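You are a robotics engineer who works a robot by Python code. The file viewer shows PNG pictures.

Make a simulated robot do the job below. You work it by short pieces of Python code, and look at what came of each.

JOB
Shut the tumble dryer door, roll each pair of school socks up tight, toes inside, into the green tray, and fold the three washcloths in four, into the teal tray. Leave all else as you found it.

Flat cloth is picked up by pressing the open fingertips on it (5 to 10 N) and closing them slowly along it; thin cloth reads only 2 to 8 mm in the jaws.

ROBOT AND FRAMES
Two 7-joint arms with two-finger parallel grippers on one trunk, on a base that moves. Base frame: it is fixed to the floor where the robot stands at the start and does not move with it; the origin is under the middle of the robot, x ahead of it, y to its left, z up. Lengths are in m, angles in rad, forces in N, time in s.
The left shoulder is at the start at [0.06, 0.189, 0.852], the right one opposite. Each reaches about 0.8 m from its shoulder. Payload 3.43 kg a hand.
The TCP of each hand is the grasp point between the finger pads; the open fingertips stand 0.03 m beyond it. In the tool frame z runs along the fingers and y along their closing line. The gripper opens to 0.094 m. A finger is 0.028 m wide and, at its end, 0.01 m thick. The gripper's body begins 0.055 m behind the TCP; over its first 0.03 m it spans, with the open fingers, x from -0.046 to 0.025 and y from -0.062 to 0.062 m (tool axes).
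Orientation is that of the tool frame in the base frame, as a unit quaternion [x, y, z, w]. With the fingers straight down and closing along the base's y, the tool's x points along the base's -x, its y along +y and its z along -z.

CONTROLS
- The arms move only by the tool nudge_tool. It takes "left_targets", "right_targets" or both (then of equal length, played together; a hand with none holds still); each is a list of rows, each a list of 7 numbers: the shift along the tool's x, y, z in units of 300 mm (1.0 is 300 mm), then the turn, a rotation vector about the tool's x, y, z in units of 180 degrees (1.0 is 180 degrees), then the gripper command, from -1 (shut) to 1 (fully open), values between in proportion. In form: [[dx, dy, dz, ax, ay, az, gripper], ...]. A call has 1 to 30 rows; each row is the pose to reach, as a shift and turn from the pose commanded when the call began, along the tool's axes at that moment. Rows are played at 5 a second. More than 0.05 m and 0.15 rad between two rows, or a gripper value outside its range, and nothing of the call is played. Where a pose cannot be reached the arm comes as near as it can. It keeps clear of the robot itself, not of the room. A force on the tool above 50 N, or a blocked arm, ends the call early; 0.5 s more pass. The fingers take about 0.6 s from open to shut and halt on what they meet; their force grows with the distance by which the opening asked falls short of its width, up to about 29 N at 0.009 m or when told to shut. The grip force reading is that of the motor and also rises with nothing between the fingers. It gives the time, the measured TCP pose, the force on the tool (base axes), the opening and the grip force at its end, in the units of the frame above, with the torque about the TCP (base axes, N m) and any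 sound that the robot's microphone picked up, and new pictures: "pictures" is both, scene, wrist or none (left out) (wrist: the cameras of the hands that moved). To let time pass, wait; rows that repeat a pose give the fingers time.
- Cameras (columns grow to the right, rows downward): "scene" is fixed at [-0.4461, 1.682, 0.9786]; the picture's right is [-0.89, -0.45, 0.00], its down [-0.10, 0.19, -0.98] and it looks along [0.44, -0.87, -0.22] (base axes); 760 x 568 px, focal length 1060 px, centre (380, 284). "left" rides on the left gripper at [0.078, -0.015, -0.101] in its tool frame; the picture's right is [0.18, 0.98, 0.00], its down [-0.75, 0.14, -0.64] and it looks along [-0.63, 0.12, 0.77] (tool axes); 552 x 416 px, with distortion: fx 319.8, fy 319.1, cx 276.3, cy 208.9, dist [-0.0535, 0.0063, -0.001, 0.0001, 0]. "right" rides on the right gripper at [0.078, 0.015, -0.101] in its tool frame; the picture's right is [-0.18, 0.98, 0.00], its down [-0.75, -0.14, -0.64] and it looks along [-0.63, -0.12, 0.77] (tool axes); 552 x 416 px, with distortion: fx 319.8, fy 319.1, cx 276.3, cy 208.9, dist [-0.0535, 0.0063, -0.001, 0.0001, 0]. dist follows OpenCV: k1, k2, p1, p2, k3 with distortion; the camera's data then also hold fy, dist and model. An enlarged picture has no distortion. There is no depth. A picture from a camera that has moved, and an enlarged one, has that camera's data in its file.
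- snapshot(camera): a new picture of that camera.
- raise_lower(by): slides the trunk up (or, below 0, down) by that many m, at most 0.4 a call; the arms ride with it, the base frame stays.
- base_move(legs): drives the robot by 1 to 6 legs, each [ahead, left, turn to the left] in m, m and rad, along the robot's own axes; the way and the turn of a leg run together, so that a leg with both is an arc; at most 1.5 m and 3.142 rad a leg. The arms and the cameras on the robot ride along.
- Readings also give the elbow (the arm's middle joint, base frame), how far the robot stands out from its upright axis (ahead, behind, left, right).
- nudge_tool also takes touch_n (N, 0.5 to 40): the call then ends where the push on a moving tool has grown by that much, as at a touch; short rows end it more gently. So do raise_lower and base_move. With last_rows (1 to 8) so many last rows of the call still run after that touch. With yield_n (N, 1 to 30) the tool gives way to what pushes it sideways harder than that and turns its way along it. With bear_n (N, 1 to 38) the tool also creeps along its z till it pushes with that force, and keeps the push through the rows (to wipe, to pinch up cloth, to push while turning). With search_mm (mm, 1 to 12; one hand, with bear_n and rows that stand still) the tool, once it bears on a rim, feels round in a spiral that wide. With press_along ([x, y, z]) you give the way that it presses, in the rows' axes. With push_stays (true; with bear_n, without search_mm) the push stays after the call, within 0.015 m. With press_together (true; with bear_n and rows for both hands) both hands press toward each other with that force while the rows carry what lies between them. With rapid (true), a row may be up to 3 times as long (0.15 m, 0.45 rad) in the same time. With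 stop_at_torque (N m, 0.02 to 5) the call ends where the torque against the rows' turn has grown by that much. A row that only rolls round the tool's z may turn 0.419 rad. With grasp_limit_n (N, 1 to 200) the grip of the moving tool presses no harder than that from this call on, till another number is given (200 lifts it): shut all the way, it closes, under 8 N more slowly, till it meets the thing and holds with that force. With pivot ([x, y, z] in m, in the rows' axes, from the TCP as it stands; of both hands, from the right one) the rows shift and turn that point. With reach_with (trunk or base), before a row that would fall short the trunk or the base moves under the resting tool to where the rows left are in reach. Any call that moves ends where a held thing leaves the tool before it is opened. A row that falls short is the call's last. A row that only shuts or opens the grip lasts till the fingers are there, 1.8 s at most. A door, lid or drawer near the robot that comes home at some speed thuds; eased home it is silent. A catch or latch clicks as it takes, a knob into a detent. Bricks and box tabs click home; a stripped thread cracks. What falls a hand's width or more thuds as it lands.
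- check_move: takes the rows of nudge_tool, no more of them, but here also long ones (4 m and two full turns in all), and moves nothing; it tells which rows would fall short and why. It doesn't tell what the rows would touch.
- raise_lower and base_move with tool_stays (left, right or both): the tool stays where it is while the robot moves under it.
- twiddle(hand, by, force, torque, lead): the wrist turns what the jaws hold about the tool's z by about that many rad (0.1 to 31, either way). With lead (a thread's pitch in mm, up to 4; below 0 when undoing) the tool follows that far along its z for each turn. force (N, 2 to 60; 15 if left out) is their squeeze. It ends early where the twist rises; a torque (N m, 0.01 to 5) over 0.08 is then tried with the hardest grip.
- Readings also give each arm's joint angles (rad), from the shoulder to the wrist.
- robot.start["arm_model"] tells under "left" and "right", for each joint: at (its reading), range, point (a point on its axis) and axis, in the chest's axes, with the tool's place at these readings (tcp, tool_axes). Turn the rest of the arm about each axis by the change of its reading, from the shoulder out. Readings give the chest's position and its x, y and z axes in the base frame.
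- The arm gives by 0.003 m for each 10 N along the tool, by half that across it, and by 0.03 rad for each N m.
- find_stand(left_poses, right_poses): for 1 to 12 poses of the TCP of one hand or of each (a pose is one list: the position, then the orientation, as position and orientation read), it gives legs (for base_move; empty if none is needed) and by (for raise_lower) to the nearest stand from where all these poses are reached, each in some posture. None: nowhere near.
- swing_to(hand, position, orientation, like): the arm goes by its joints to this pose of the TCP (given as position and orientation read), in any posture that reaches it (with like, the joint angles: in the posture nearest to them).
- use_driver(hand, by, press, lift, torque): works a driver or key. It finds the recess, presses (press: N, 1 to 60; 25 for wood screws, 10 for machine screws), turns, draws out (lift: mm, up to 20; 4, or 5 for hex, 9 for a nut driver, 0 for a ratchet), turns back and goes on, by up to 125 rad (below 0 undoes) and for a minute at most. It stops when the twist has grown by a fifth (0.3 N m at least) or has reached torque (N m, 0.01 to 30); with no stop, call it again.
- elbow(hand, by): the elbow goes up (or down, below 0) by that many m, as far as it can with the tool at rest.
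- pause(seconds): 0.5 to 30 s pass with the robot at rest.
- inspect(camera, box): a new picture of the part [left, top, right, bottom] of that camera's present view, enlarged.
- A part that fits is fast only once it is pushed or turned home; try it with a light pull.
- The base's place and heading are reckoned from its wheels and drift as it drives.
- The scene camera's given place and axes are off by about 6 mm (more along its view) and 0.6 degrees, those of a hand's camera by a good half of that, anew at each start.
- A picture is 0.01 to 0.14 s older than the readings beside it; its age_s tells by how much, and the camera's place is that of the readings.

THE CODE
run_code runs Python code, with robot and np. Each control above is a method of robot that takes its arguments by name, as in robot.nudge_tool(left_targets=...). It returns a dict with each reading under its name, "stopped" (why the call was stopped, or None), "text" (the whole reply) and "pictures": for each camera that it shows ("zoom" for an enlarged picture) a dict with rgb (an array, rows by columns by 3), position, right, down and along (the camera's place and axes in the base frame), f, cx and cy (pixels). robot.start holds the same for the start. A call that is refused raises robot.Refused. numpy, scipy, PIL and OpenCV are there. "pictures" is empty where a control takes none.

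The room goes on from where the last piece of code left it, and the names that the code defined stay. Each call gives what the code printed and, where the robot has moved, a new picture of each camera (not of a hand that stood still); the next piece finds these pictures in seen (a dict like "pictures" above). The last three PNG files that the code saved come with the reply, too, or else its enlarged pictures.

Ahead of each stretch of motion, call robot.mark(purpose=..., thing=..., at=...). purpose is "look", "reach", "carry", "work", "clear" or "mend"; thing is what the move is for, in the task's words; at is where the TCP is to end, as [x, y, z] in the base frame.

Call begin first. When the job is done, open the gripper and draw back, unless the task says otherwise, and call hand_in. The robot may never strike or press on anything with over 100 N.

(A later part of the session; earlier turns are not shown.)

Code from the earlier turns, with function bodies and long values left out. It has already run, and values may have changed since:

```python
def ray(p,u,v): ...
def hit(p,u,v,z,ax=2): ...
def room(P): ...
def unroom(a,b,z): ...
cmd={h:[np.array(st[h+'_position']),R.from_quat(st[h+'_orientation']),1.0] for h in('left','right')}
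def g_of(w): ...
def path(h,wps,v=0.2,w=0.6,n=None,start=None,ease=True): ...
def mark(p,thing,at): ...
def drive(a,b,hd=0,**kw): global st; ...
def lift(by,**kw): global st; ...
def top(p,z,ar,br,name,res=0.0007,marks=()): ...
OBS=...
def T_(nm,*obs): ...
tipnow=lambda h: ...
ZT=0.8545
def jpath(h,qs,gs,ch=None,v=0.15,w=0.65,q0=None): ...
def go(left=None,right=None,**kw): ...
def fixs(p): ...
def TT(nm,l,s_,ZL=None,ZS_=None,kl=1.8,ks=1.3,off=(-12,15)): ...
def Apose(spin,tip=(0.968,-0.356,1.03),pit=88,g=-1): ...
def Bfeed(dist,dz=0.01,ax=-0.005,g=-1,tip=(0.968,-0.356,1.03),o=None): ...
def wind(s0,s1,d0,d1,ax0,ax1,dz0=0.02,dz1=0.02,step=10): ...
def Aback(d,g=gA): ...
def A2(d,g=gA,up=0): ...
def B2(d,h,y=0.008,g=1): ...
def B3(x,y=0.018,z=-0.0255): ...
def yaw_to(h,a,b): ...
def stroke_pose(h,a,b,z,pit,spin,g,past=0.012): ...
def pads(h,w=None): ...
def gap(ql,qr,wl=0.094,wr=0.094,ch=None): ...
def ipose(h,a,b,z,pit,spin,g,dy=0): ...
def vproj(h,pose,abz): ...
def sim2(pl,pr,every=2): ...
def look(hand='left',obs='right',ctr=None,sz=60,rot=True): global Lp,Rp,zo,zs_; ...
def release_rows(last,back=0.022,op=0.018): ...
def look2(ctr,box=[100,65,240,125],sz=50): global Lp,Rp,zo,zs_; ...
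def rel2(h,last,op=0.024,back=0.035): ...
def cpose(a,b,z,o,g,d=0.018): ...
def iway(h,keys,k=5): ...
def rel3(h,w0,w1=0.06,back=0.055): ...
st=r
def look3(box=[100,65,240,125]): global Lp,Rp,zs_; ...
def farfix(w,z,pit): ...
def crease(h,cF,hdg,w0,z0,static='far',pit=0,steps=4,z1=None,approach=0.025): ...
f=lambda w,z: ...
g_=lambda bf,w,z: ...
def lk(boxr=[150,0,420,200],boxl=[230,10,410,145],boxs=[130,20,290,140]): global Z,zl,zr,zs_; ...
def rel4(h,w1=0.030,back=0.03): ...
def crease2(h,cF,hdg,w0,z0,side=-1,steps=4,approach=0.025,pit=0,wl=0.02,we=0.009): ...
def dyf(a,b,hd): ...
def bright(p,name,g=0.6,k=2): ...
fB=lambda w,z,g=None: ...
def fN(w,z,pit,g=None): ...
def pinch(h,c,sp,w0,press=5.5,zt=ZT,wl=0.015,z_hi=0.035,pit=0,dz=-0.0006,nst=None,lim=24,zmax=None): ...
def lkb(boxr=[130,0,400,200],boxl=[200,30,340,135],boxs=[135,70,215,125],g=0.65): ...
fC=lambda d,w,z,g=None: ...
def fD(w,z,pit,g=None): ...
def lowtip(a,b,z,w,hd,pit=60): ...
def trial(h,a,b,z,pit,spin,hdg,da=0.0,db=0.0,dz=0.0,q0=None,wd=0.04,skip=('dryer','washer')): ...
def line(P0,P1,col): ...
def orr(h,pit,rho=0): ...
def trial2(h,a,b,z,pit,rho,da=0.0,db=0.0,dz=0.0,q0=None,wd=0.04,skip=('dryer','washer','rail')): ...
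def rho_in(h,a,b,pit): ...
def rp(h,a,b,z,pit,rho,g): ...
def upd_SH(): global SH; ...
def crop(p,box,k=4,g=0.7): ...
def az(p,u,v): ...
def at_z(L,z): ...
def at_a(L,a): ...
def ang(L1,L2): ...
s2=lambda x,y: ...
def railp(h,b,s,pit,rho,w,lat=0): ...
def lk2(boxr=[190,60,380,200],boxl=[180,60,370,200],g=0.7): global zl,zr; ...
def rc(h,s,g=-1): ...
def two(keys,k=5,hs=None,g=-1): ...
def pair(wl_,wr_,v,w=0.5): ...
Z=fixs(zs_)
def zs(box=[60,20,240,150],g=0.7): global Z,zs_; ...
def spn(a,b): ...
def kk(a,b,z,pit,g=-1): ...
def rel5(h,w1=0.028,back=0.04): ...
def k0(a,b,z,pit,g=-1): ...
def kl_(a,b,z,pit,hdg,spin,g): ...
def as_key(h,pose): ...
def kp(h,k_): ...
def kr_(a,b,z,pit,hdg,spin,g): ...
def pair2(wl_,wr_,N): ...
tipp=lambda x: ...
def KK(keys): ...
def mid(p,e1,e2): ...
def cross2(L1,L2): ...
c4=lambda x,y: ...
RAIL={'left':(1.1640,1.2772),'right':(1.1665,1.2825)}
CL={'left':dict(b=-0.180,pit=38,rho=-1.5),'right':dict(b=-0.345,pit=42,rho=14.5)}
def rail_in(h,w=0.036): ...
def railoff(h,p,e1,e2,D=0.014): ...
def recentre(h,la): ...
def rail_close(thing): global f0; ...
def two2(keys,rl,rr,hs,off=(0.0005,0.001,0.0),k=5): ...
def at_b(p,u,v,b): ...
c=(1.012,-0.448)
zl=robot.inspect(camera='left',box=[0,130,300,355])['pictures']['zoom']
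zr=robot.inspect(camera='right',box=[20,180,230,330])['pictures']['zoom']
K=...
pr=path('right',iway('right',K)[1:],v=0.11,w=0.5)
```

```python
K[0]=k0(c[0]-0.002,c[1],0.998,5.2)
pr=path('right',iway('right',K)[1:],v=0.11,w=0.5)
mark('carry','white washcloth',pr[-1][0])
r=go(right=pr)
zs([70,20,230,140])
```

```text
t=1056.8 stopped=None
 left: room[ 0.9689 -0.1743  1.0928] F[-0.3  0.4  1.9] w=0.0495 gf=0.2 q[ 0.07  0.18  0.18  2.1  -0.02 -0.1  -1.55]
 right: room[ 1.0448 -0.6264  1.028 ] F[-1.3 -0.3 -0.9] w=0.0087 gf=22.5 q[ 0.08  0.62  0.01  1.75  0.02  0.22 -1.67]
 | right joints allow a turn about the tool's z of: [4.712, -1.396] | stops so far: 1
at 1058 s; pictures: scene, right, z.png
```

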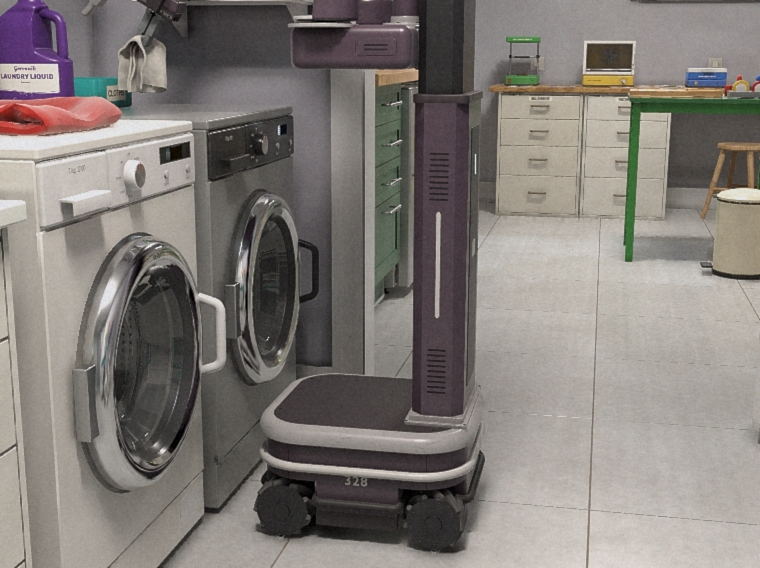

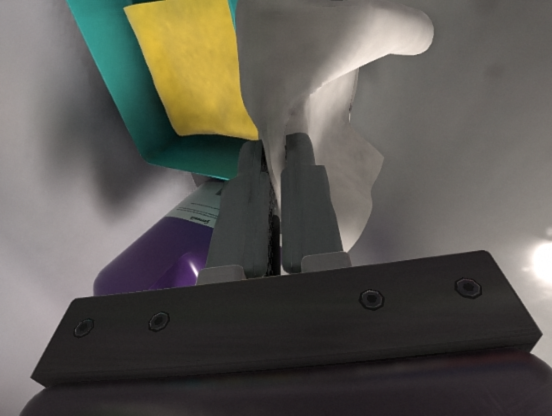

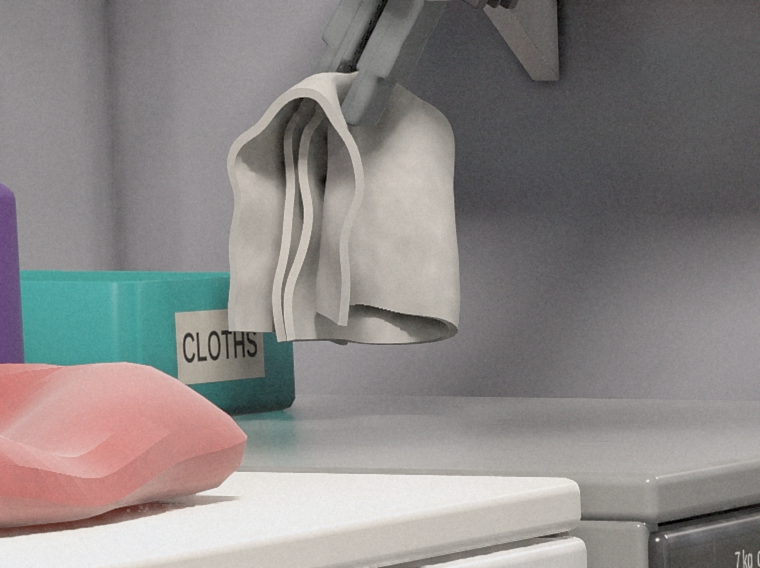

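```python
K=[kk(1.06,-0.626,1.005,32),kk(1.09,-0.629,0.987,37),kk(1.13,-0.631,0.974,41),kk(1.168,-0.632,0.965,44),kk(1.20,-0.633,0.954,46),kk(1.228,-0.633,0.941,47),kk(1.25,-0.633,0.927,47.5),kk(1.266,-0.633,0.917,48)]
pr=path('right',iway('right',K)[1:],v=0.07,w=0.4)
print(len(pr));sim2(None,pr,3)
mark('carry','white washcloth',pr[-1][0])
r=go(right=pr)
zs([50,40,170,130])
```

```text
19
0 [ 0.07  0.18  0.18  2.1  -0.02 -0.1  -1.55] 0 [ 0.08  0.63  0.02  1.74 -0.    0.16 -1.65] 0.0 (0.258, 'up1', 'up1') {} {'shelf': (0.027, 'cam')}
3 [ 0.07  0.18  0.18  2.1  -0.02 -0.1  -1.55] 0 [ 0.08  0.7   0.03  1.69 -0.01  0.07 -1.64] 0.0 (0.258, 'up1', 'up1') {} {'shelf': (0.026, 'cam')}
6 [ 0.07  0.18  0.18  2.1  -0.02 -0.1  -1.55] 0 [ 0.08  0.81  0.02  1.57 -0.02  0.03 -1.63] 0.0 (0.258, 'up1', 'up1') {} {'shelf': (0.031, 'cam')}
9 [ 0.07  0.18  0.18  2.1  -0.02 -0.1  -1.55] 0 [ 0.08  0.96 -0.01  1.39 -0.02  0.03 -1.62] 0.0 (0.258, 'up1', 'up1') {} {'shelf': (0.041, 'cam'), 'teal': (0.01, 'fing')}
12 [ 0.07  0.18  0.18  2.1  -0.02 -0.1  -1.55] 0 [ 0.07  1.13 -0.06  1.17 -0.02  0.08 -1.62] 0.0 (0.258, 'up1', 'up1') {} {'teal': (-0.013, 'fing')}
15 [ 0.07  0.18  0.18  2.1  -0.02 -0.1  -1.55] 0 [ 0.07  1.3  -0.11  0.95 -0.01  0.18 -1.63] 0.0 (0.258, 'up1', 'up1') {} {'teal': (-0.014, 'fing')}
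18 [ 0.07  0.18  0.18  2.1  -0.02 -0.1  -1.55] 0 [ 0.07  1.49 -0.18  0.69 -0.    0.3  -1.63] 0.0 (0.258, 'up1', 'up1') {} {'teal': (-0.014, 'fing')}
t=1062.6 stopped=None
 left: room[ 0.9691 -0.1743  1.0927] F[-0.3  0.4  1.8] w=0.0495 gf=0.1 q[ 0.07  0.18  0.18  2.1  -0.02 -0.1  -1.55]
 right: room[ 1.2453 -0.6317  0.9349] F[-2.  -0.2 -0.7] w=0.0087 gf=21.9 q[ 0.07  1.48 -0.15  0.66  0.04  0.32 -1.68]
 | right joints allow a turn about the tool's z of: [4.712, -1.396] | stops so far: 1
at 1063 s; pictures: scene, right, z.png
```

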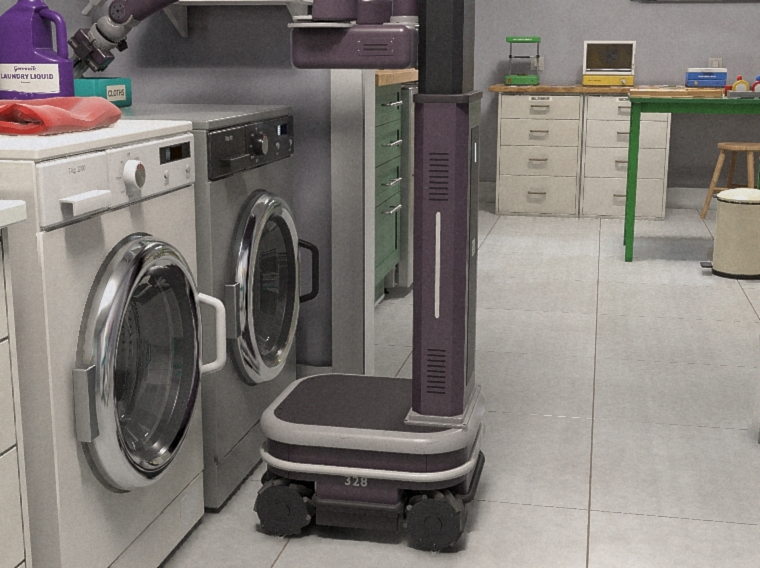

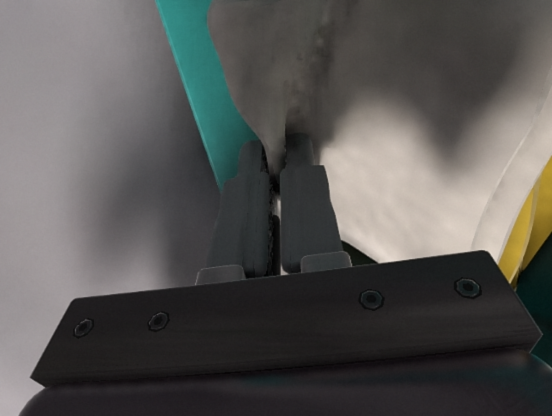

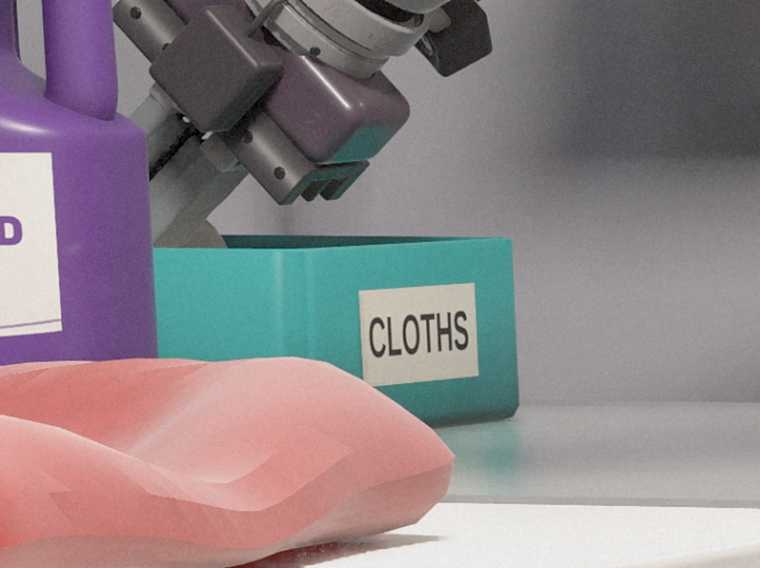

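```python
P=robot.snapshot(camera='right')['pictures']['right']
bright(P,'zr.png',0.7,2)
top(P,ZT+0.03,(1.1,1.35),(-0.76,-0.5),'top.png',0.0005)
print(tipnow('right'))
```

```text
[ 1.2673 -0.6329  0.9146]
at 1063 s; pictures: zr.png, top.png
```

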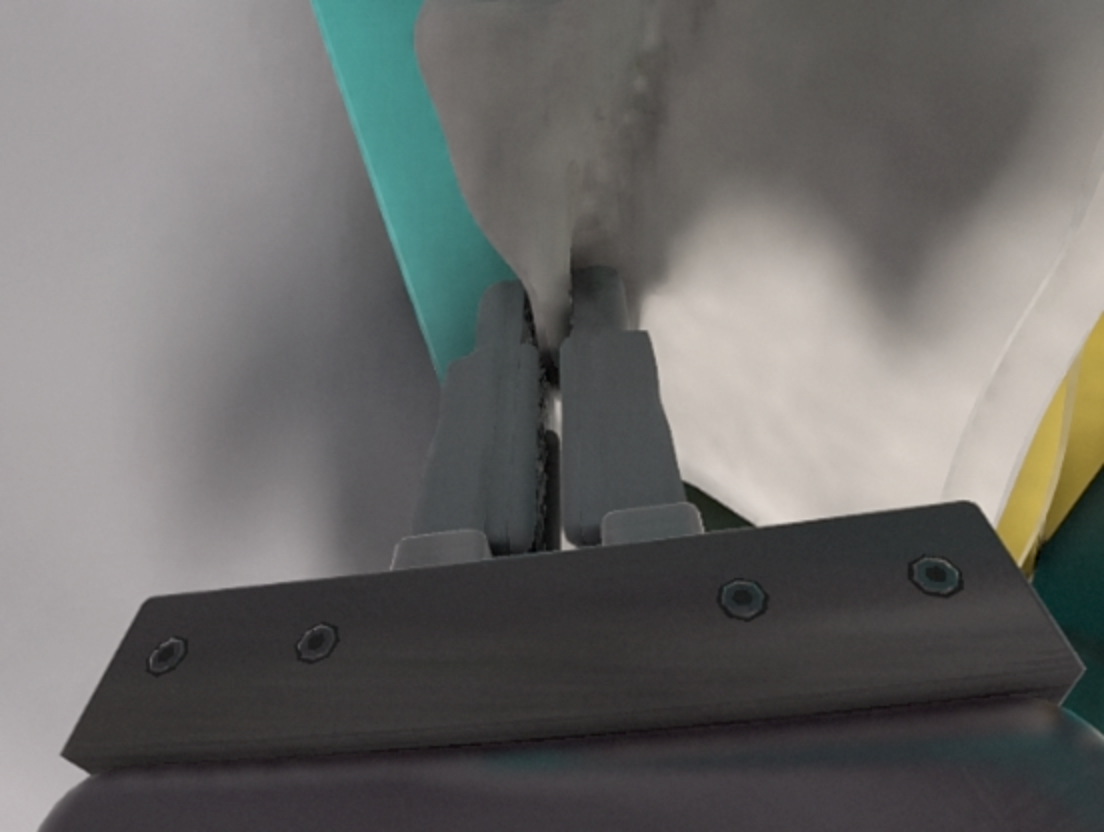

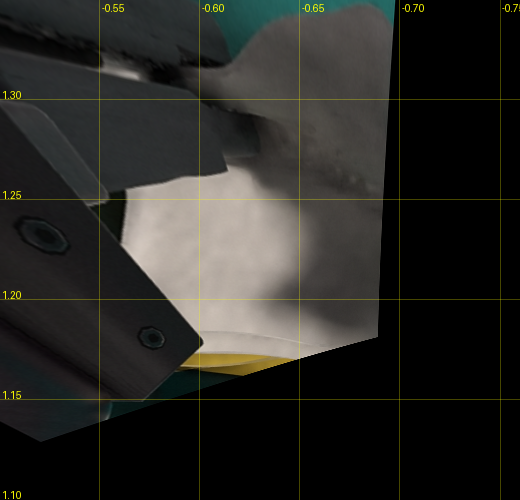

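```python
pr,w_=rel5('right');G=w_[-1][2]
pr+=path('right',w_+[kp('right',kk(1.21,-0.643,0.966,47,G)),kp('right',kk(1.18,-0.648,0.977,46,G))],v=0.06,start=pr[-1])
sim2(None,pr,3)
mark('clear','white washcloth',pr[-1][0])
r=go(right=pr,grasp_limit_n=200)
P=robot.snapshot(camera='right')['pictures']['right']
bright(P,'zr.png',0.7,2)
top(P,ZT+0.035,(1.1,1.35),(-0.76,-0.5),'top.png',0.0005)
```

```text
0 [ 0.07  0.18  0.18  2.1  -0.02 -0.1  -1.55] 0 [ 0.07  1.49 -0.15  0.65 -0.    0.32 -1.63] 0.0 (0.258, 'up1', 'up1') {} {'teal': (-0.014, 'fing')}
3 [ 0.07  0.18  0.18  2.1  -0.02 -0.1  -1.55] 0 [ 0.07  1.52 -0.17  0.6  -0.    0.35 -1.63] 0.0 (0.258, 'up1', 'up1') {} {'teal': (-0.014, 'fing')}
6 [ 0.07  0.18  0.18  2.1  -0.02 -0.1  -1.55] 0 [ 0.07  1.32 -0.1   0.87 -0.01  0.22 -1.63] 0.0 (0.258, 'up1', 'up1') {} {'teal': (-0.014, 'fing')}
9 [ 0.07  0.18  0.18  2.1  -0.02 -0.1  -1.55] 0 [ 0.08  1.13 -0.04  1.1  -0.02  0.13 -1.62] 0.0 (0.258, 'up1', 'up1') {} {'shelf': (0.044, 'cam'), 'teal': (-0.001, 'fing')}
12 [ 0.07  0.18  0.18  2.1  -0.02 -0.1  -1.55] 0 [ 0.09  0.99  0.    1.28 -0.01  0.06 -1.65] 0.0 (0.258, 'up1', 'up1') {} {'shelf': (0.029, 'cam'), 'teal': (0.011, 'fing')}
14 [ 0.07  0.18  0.18  2.1  -0.02 -0.1  -1.55] 0 [ 0.1   0.93  0.02  1.35 -0.02  0.03 -1.65] 0.0 (0.258, 'up1', 'up1') {} {'shelf': (0.023, 'cam'), 'teal': (0.018, 'fing')}
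t=1066.2 stopped=None
 left: room[ 0.9689 -0.1743  1.0928] F[-0.1  0.5  1.7] w=0.0495 gf=0.1 q[ 0.07  0.18  0.18  2.1  -0.02 -0.1  -1.55]
 right: room[ 1.1598 -0.6468  0.9949] F[-1.7 -0.3 -0.3] w=0.0276 gf=0.0 q[ 0.1   0.91  0.09  1.31  0.23  0.04 -1.9 ]
 | right joints allow a turn about the tool's z of: [5.061, -1.396] | stops so far: 1
at 1066 s; pictures: scene, right, zr.png, top.png
```

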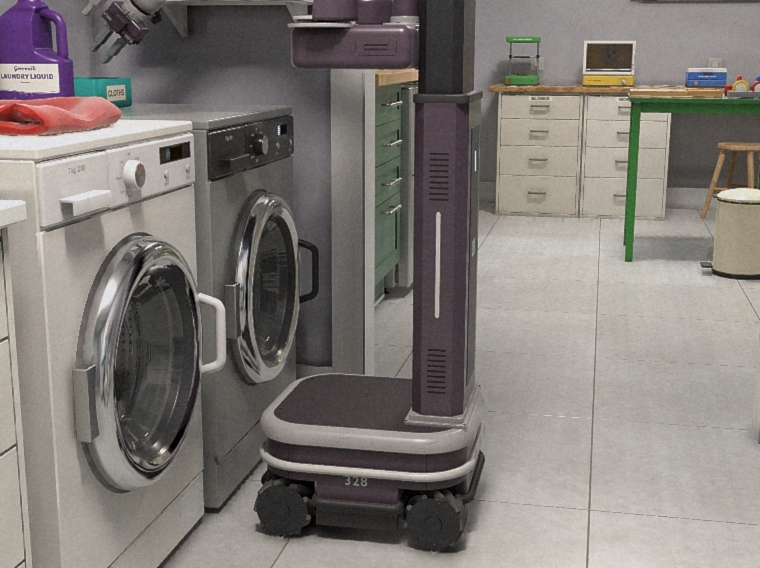

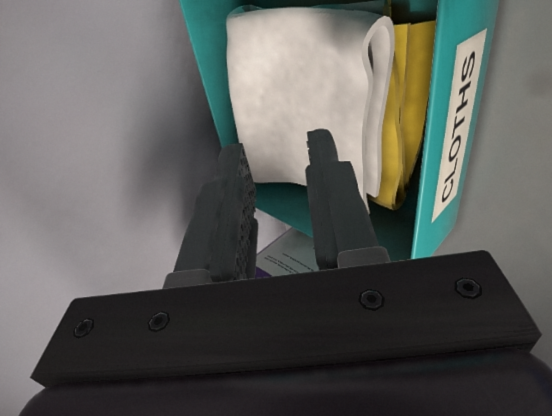

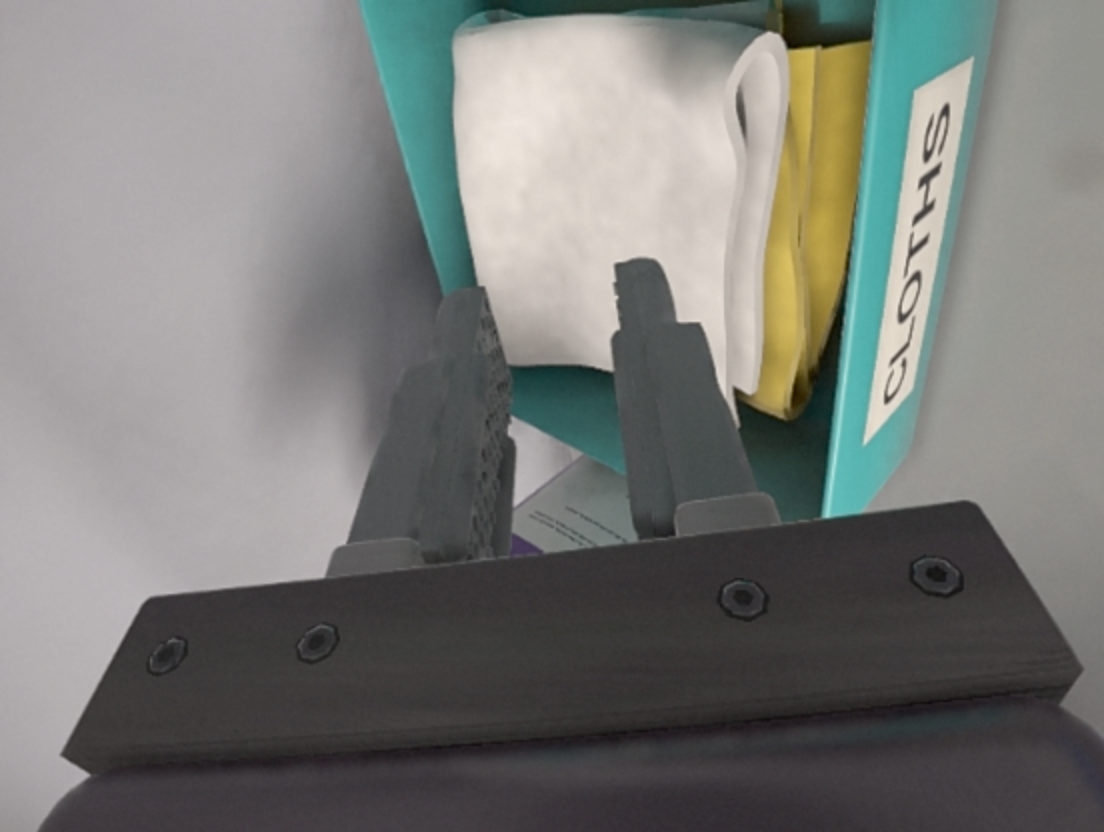

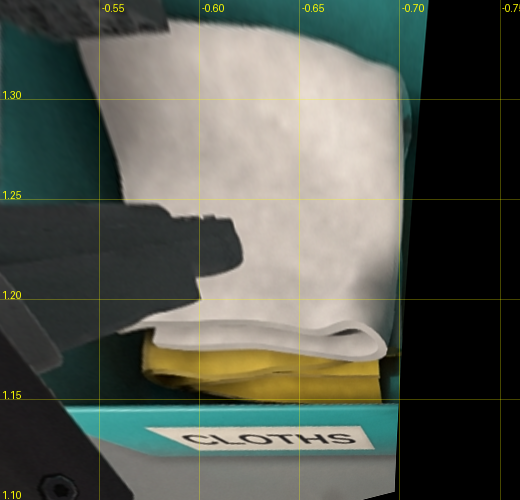

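```python
W1=P
zw1=robot.inspect(camera='right',box=[195,0,455,195])['pictures']['zoom'];bright(zw1,'zr.png',0.8,2)
zw2=robot.inspect(camera='right',box=[320,0,420,75])['pictures']['zoom'];bright(zw2,'zr2.png',0.6,2)
zw3=robot.inspect(camera='right',box=[320,150,420,225])['pictures']['zoom'];bright(zw3,'zr3.png',0.7,2)
print(room(P['position']))
```

```text
[ 1.075  -0.7172  1.0597]
at 1066 s; pictures: zr.png, zr2.png, zr3.png
```

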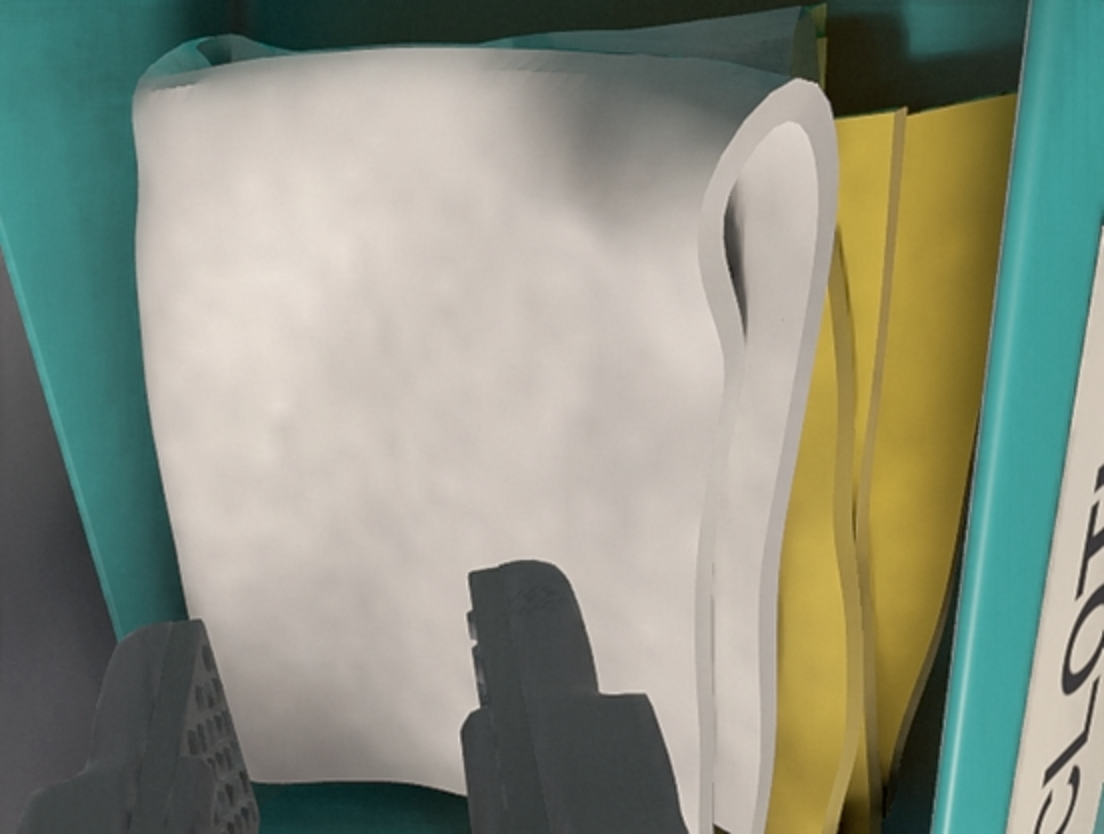

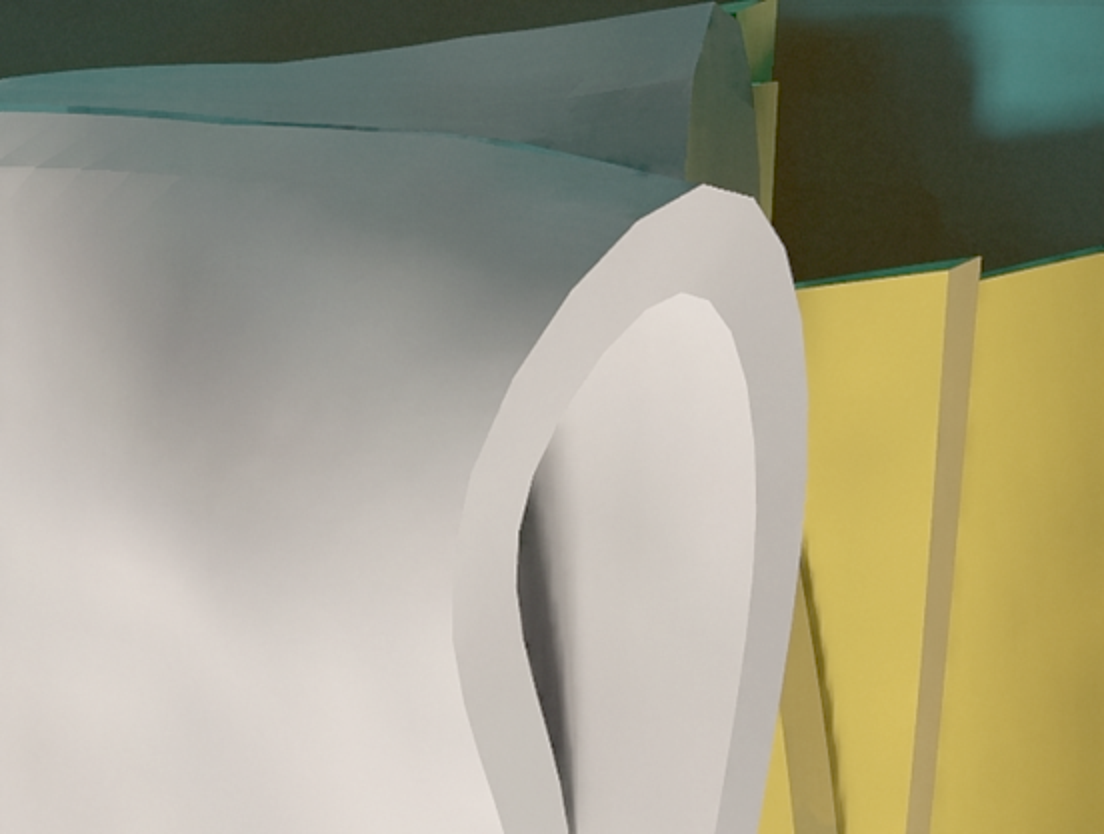

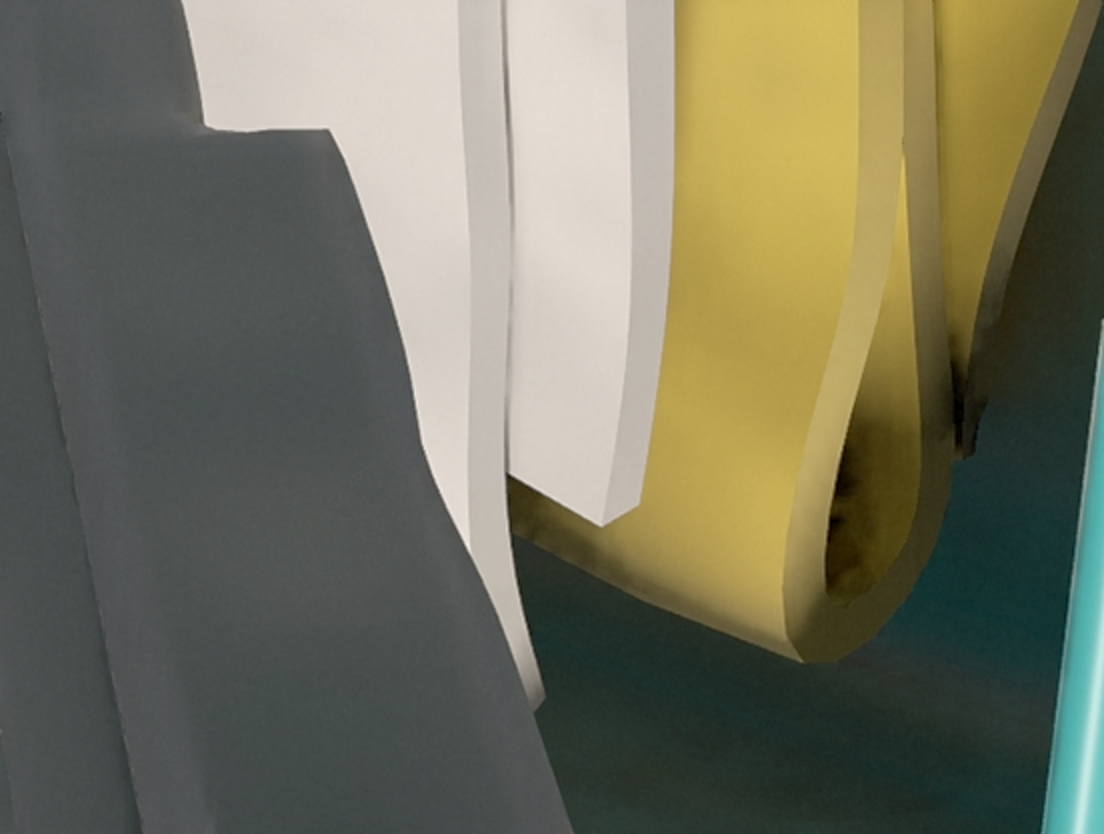

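```python
G=g_of(0.05)
kr0=as_key('right',cmd['right']);print(np.round(np.array(kr0,float),3))
rr=rho_in('right',1.0,-0.338,41);rl=rho_in('left',1.0,-0.172,41);print(rr,rl)
ke=as_key('right',rp('right',1.0,-0.338,1.19,41,rr,G));print(np.round(np.array(ke,float),3))
KR=[kr0,kk(1.125,-0.635,1.005,41,g_of(0.033)),[1.065,-0.575,1.06,38,86,g_of(0.04),0],[1.02,-0.45,1.13,40,78,G,0],ke]
pr=path('right',iway('right',KR)[1:],v=0.17)
kle=as_key('left',rp('left',1.0,-0.172,1.19,41,rl,G))
pl=path('left',iway('left',[as_key('left',cmd['left']),kle])[1:],n=len(pr))
print(len(pr),len(pl));sim2(pl,pr,1)
```

```text
[ 1.18  -0.648  0.977 46.    95.592 -0.404 -0.   ]
18.224952209287537 -2.5365898409661307
[ 1.    -0.338  1.19  44.205 70.212  0.064  0.   ]
15 15
0 [ 0.07  0.18  0.17  2.09 -0.02 -0.07 -1.55] 0.0 [ 0.1   0.86  0.04  1.42 -0.    0.05 -1.66] 0.0 (0.258, 'up1', 'up1') {} {'shelf': (0.017, 'cam'), 'teal': (0.035, 'fing')}
1 [ 0.07  0.17  0.16  2.08 -0.03 -0.04 -1.55] 0.0 [ 0.09  0.79  0.05  1.5  -0.01  0.07 -1.66] 0.0 (0.258, 'up1', 'up1') {} {'shelf': (0.016, 'cam')}
2 [ 0.07  0.18  0.13  2.09 -0.07 -0.02 -1.51] 0.0 [ 0.08  0.71  0.05  1.57 -0.    0.09 -1.65] 0.0 (0.258, 'up1', 'up1') {} {'shelf': (0.022, 'cam')}
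3 [ 0.07  0.18  0.11  2.08  0.05  0.02 -1.63] 0.0 [ 0.06  0.63  0.05  1.65 -0.    0.12 -1.61] 0.0 (0.258, 'up1', 'up1') {} {'shelf': (0.034, 'cam')}
4 [ 0.07  0.17  0.09  2.07  0.05  0.05 -1.63] 0.0 [ 0.03  0.56  0.05  1.71 -0.    0.15 -1.56] 0.0 (0.258, 'up1', 'up1') {} {}
5 [ 0.07  0.16  0.07  2.06  0.03  0.1  -1.62] 0.0 [-0.01  0.48  0.05  1.77 -0.    0.18 -1.5 ] 0.0 (0.258, 'up1', 'up1') {} {}
6 [ 0.07  0.16  0.06  2.04  0.02  0.14 -1.61] 0.0 [-0.06  0.42  0.04  1.82 -0.    0.2  -1.46] 0.0 (0.257, 'up1', 'up1') {} {}
7 [ 0.07  0.15  0.04  2.02  0.01  0.19 -1.61] 0.0 [-0.13  0.37  0.03  1.85 -0.    0.23 -1.43] 0.0 (0.252, 'body', 'body') {} {}
8 [ 0.07  0.15  0.02  2.    0.01  0.23 -1.61] 0.0 [-0.19  0.33  0.01  1.86 -0.    0.25 -1.39] 0.0 (0.224, 'body', 'body') {} {}
9 [ 0.07  0.15  0.01  1.98  0.01  0.27 -1.62] 0.0 [-0.25  0.31 -0.    1.85 -0.    0.29 -1.36] 0.0 (0.197, 'body', 'body') {} {}
10 [ 0.07  0.15 -0.    1.96  0.01  0.31 -1.62] 0.0 [-0.31  0.3  -0.02  1.84 -0.    0.32 -1.33] 0.0 (0.172, 'body', 'body') {} {}
11 [ 0.07  0.15 -0.02  1.95  0.01  0.34 -1.62] 0.0 [-0.35  0.29 -0.03  1.82 -0.    0.34 -1.3 ] 0.0 (0.15, 'body', 'body') {} {}
12 [ 0.07  0.15 -0.03  1.93  0.01  0.37 -1.62] 0.0 [-0.4   0.29 -0.05  1.8  -0.    0.36 -1.27] 0.0 (0.131, 'body', 'body') {} {}
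13 [ 0.07  0.15 -0.04  1.91  0.    0.4  -1.63] 0.0 [-0.43  0.3  -0.06  1.77 -0.    0.37 -1.24] 0.0 (0.114, 'body', 'body') {} {}
14 [ 0.07  0.15 -0.04  1.9   0.    0.42 -1.63] 0.0 [-0.47  0.31 -0.07  1.74 -0.    0.39 -1.22] 0.0 (0.099, 'body', 'body') {} {}
at 1066 s; pictures: none, as the robot has not moved
```

```python
print(OBS)
print([l for l in st['text'].split('\n') if 'stands' in l or 'robot x' in l])
S=fixs(robot.snapshot(camera='scene')['pictures']['scene'])
zs([0,200,420,515])
for nm,u,v in[('washer floor R',204,516),('washer floor',135,567),('dryer floor L',218,512)]:
    print(nm,np.round(room(hit(S,u,v,0.0)),3))
for nm,u,v in[('washer top front L',37,137),('washer top front R',192,122),('dryer top front L',207,116),('dryer top front R',292,107)]:
    print(nm,np.round(room(hit(S,u,v,0.85)),3))
```

```text
{'shelf': ((0.715, 1.165), (-1.0, -0.755), (1.1, 1.175)), 'wall': ((0.57, 1.5), (-1.1, -0.94), (0, 2.2)), 'rail': ((1.125, 1.19), (-0.39, 0.2), (1.145, 1.295)), 'upshelf': ((1.2, 1.46), (-0.9, 0.4), (1.435, 1.6)), 'bottle': ((1.155, 1.34), (-0.48, -0.385), (0.85, 1.14)), 'teal': ((1.132, 1.32), (-0.725, -0.54), (0.85, 0.925)), 'dryer': ((0.775, 1.4), (-0.885, -0.275), (0, 0.85)), 'washer': ((0.79, 1.4), (-0.245, 0.37), (0, 0.85)), 'towel': ((0.88, 1.28), (-0.08, 0.32), (0.85, 0.9)), 'bar': ((1.156, 1.172), (-0.72, 0.2), (1.271, 1.285))}
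['robot x, y, heading: [0.5404, -0.2633, 0.266]', 'stands out: [0.75, 0.25, 0.32, 0.34]']
washer floor R [ 0.816 -0.287  0.   ]
washer floor [ 0.864 -0.038  0.   ]
dryer floor L [ 0.793 -0.313  0.   ]
washer top front L [0.901 0.157 0.85 ]
washer top front R [ 0.8   -0.265  0.85 ]
dryer top front L [ 0.847 -0.474  0.85 ]
dryer top front R [ 0.78  -0.905  0.85 ]
at 1066 s; pictures: z.png
```

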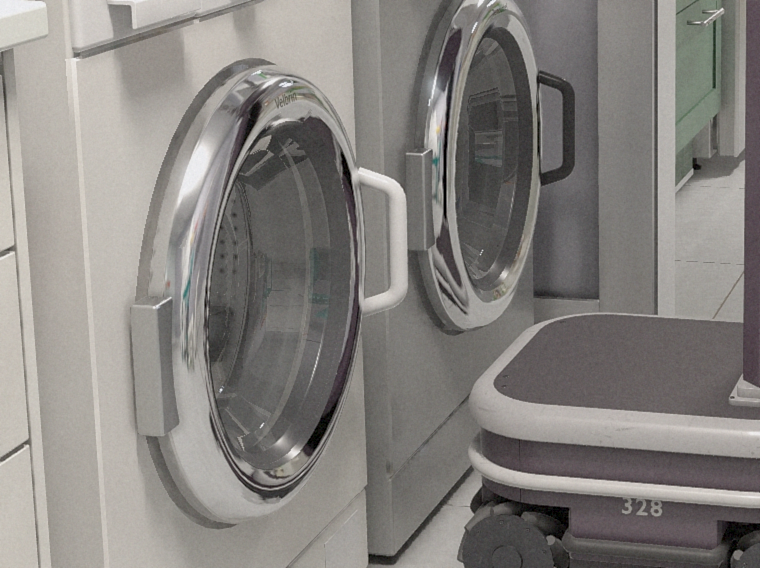

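```python
KR[1]=kk(1.125,-0.627,1.003,41,g_of(0.033))
pr=path('right',iway('right',KR)[1:],v=0.17)
pl=path('left',iway('left',[as_key('left',cmd['left']),kle])[1:],n=len(pr))
mark('reach','purple washcloth',pr[-1][0])
r=go(left=pl,right=pr)
if r and not r['stopped']:
    W2l=robot.snapshot(camera='left')['pictures']['left']
    mark('reach','purple washcloth',unroom(0.98,-0.06,1.34))
    r=lift(0.125)
    r=drive(0.452,-0.111);upd_SH()
    print(tipnow('left'),tipnow('right'))
```

```text
t=1069.7 stopped=None
 left: room[ 0.9798 -0.1726  1.2122] F[-0.2  0.4  1.7] w=0.0495 gf=0.1 q[ 0.07  0.13 -0.01  1.88 -0.    0.42 -1.62]
 right: room[ 0.9808 -0.3502  1.2111] F[-1.4  0.3 -0.6] w=0.0489 gf=0.0 q[-0.45  0.26  0.    1.72  0.04  0.39 -1.26]
 | left joints allow a turn about the tool's z of: [1.396, -4.538] | right joints allow a turn about the tool's z of: [4.189, -1.745] | stops so far: 1
t=1071.7 stopped=None
 left: room[ 0.981  -0.1731  1.3363] F[0.  0.5 1.6] w=0.0495 gf=0.1 q[ 0.06  0.13 -0.01  1.89 -0.    0.42 -1.61]
 right: room[ 0.9808 -0.3506  1.3358] F[-1.2  0.  -0.3] w=0.0489 gf=0.0 q[-0.45  0.27 -0.    1.72  0.04  0.38 -1.27]
 | stops so far: 1
[0.5411, -0.2608, 1.2634] [-0.835, 0.155]
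t=1074.4 stopped=None
 left: room[0.9784 0.1159 1.3372] F[-0.5  0.4  1.4] w=0.0495 gf=0.1 q[ 0.07  0.13 -0.01  1.89 -0.    0.42 -1.61]
 right: room[ 0.9794 -0.0617  1.3358] F[-1.5  0.6 -0.7] w=0.0489 gf=0.1 q[-0.45  0.27 -0.    1.72  0.04  0.38 -1.27]
 | stops so far: 1
base [ 0.4519 -0.1055 -0.1239] [0.4639, 0.0161, 1.2634]
{'left': array([0.5095, 0.0826]), 'right': array([ 0.5113, -0.2952])}
[0.9981 0.1174 1.3146] [ 0.998  -0.052   1.3143]
at 1074 s; pictures: scene, right, left
```

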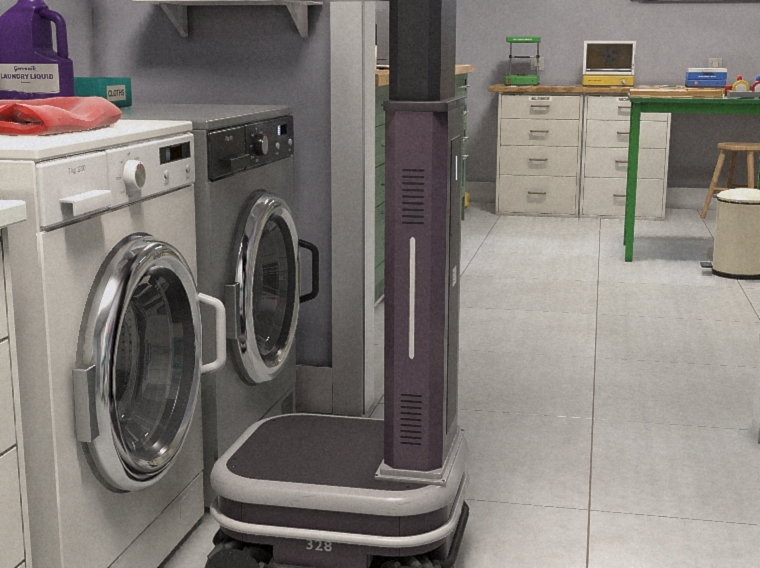

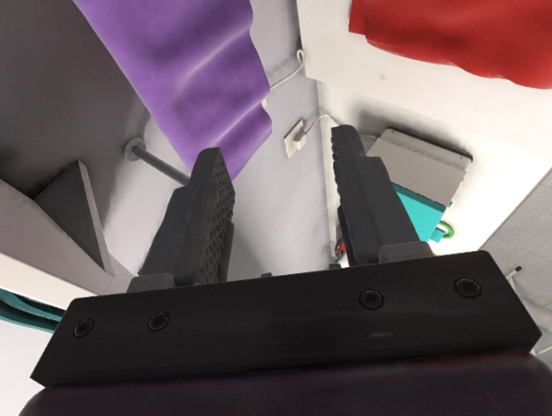

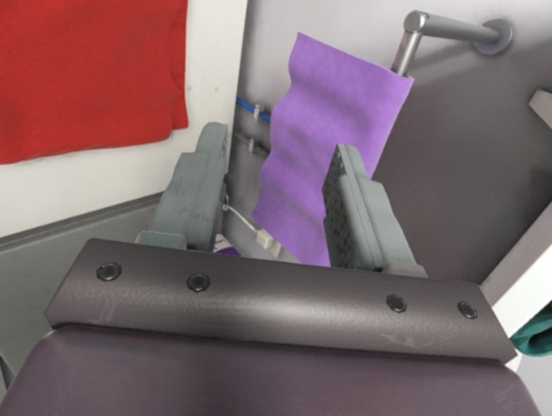

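```python
PL=seen['left'];PR=seen['right']
zl=robot.inspect(camera='left',box=[220,0,540,240])['pictures']['zoom'];bright(zl,'zl.png',0.8,2)
zr=robot.inspect(camera='right',box=[40,0,320,210])['pictures']['zoom'];bright(zr,'zr.png',0.7,2)
bright(W2l,'w2l.png',0.8,2)
```

```text
at 1074 s; pictures: zl.png, zr.png, w2l.png
```

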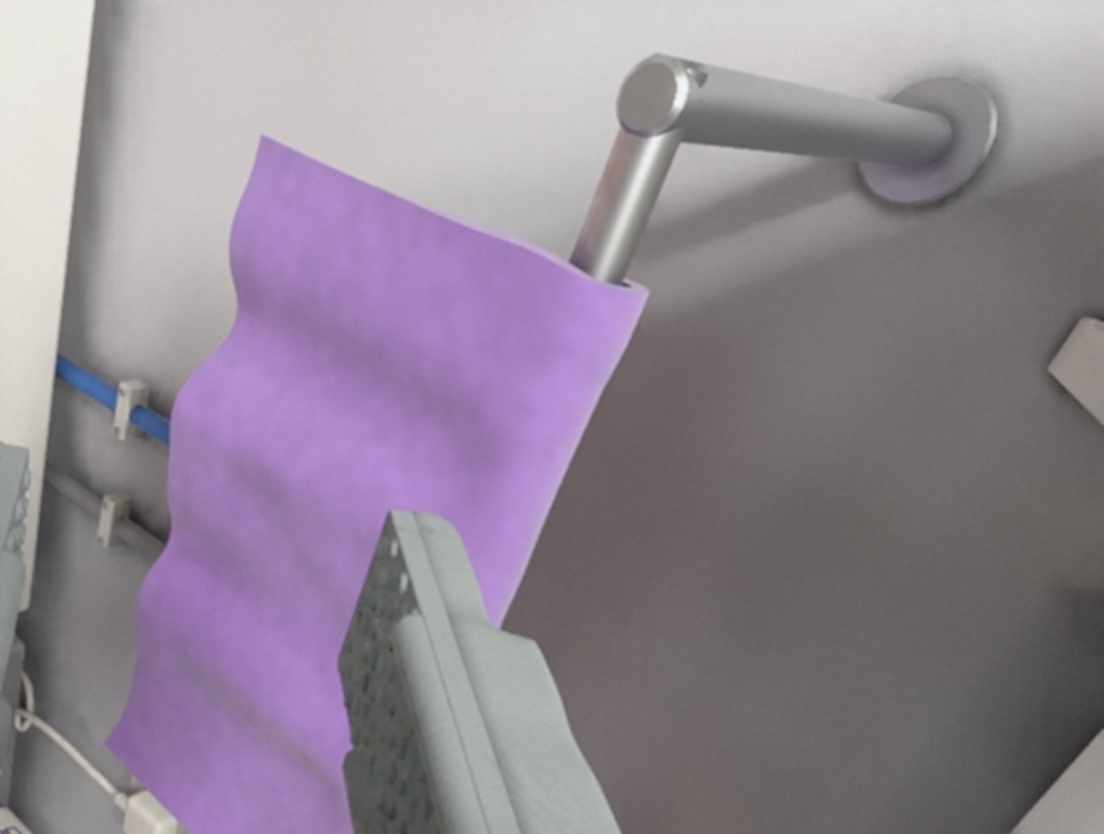

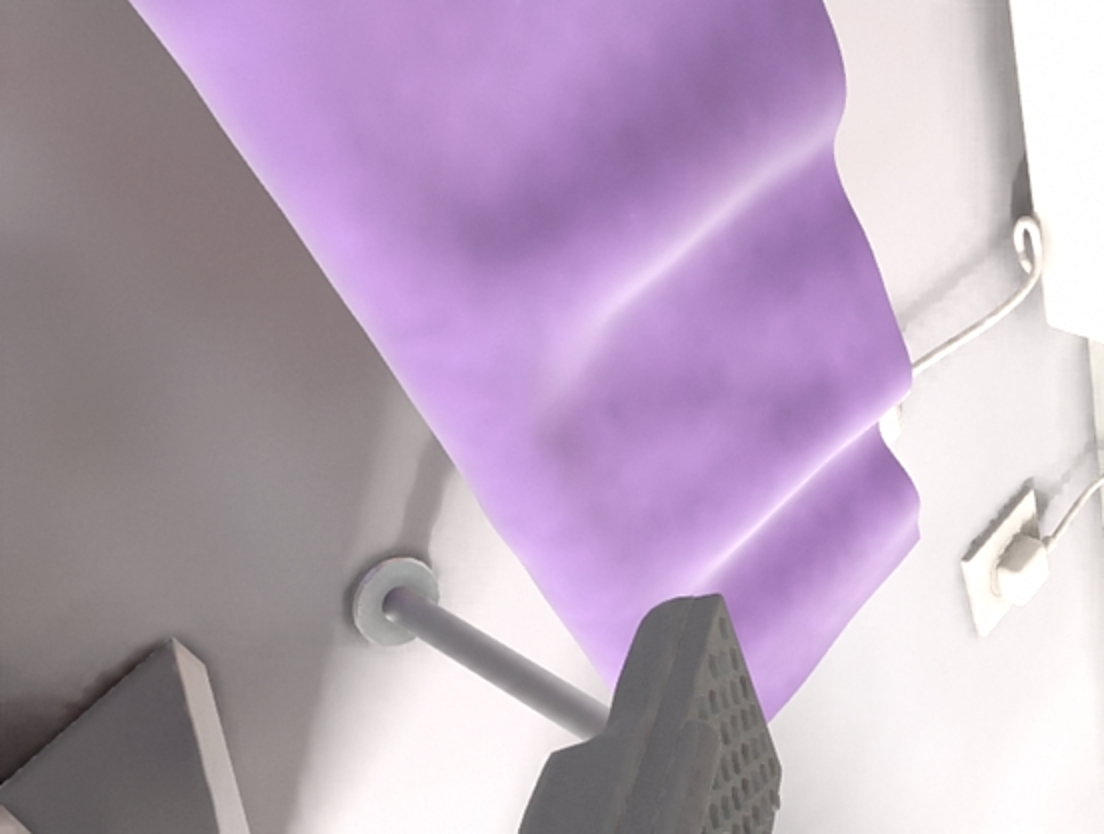

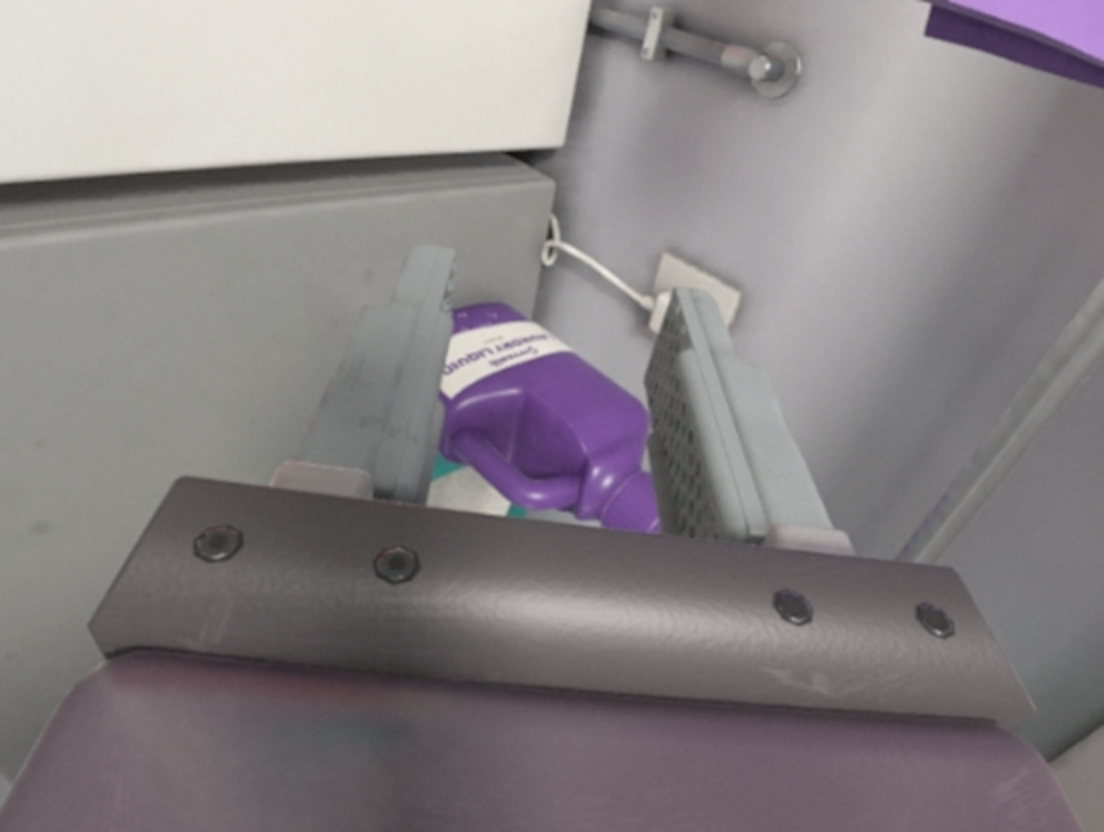

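```python
def at_a(p,u,v,a):
    o,d=ray(p,u,v);o=room(o);d=room(d);return np.round(o+d*(a-o[0])/d[0],4)
X=T_('left hem corner',(zl,*s2(262,136)),(zr,*s2(919,538)))
X2=T_('wall rose centre',(zl,*s2(935,140)),(zr,*s2(397,602)))
print('left top',at_a(zl,*s2(648,290),1.164),'rail at cloth',at_a(zl,*s2(598,272),1.16),'post end',at_a(zl,*s2(648,97),1.15))
print('right hem corner',at_a(zl,*s2(106,742),1.15),at_a(zl,*s2(106,742),1.16))
print('right hem corner (earlier view)',at_a(W2l,*s2(925,36),1.175))
A_,B_=az(zl,*s2(600,180)),az(zl,*s2(658,200));d=(A_[1]+B_[1])/np.linalg.norm(A_[1]+B_[1]);dist=0.007/np.sin(ang(A_,B_)/2);print('rail',A_[0]+d*dist, at_z((A_[0],d),1.277))
print(RAIL,CL)
```

```text
left hem corner [1.1569 0.1454 1.1663] [0.0034 0.0034]
wall rose centre [1.3669 0.1813 1.2788] [0.0036 0.0036]
left top [1.164  0.1423 1.2902] rail at cloth [1.16   0.1427 1.2782] post end [1.15   0.1795 1.2785]
right hem corner [ 1.15   -0.0935  1.1504] [ 1.16   -0.1046  1.1402]
right hem corner (earlier view) [ 1.175  -0.0991  1.1773]
rail [1.1597 1.2778] 1.1612706104585548
{'left': (1.164, 1.2772), 'right': (1.1665, 1.2825)} {'left': {'b': -0.18, 'pit': 38, 'rho': -1.5, 'lat': -0.0007925829515443228}, 'right': {'b': -0.345, 'pit': 42, 'rho': 14.5, 'lat': 0.0001513991871274435}}
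at 1074 s; pictures: none, as the robot has not moved
```

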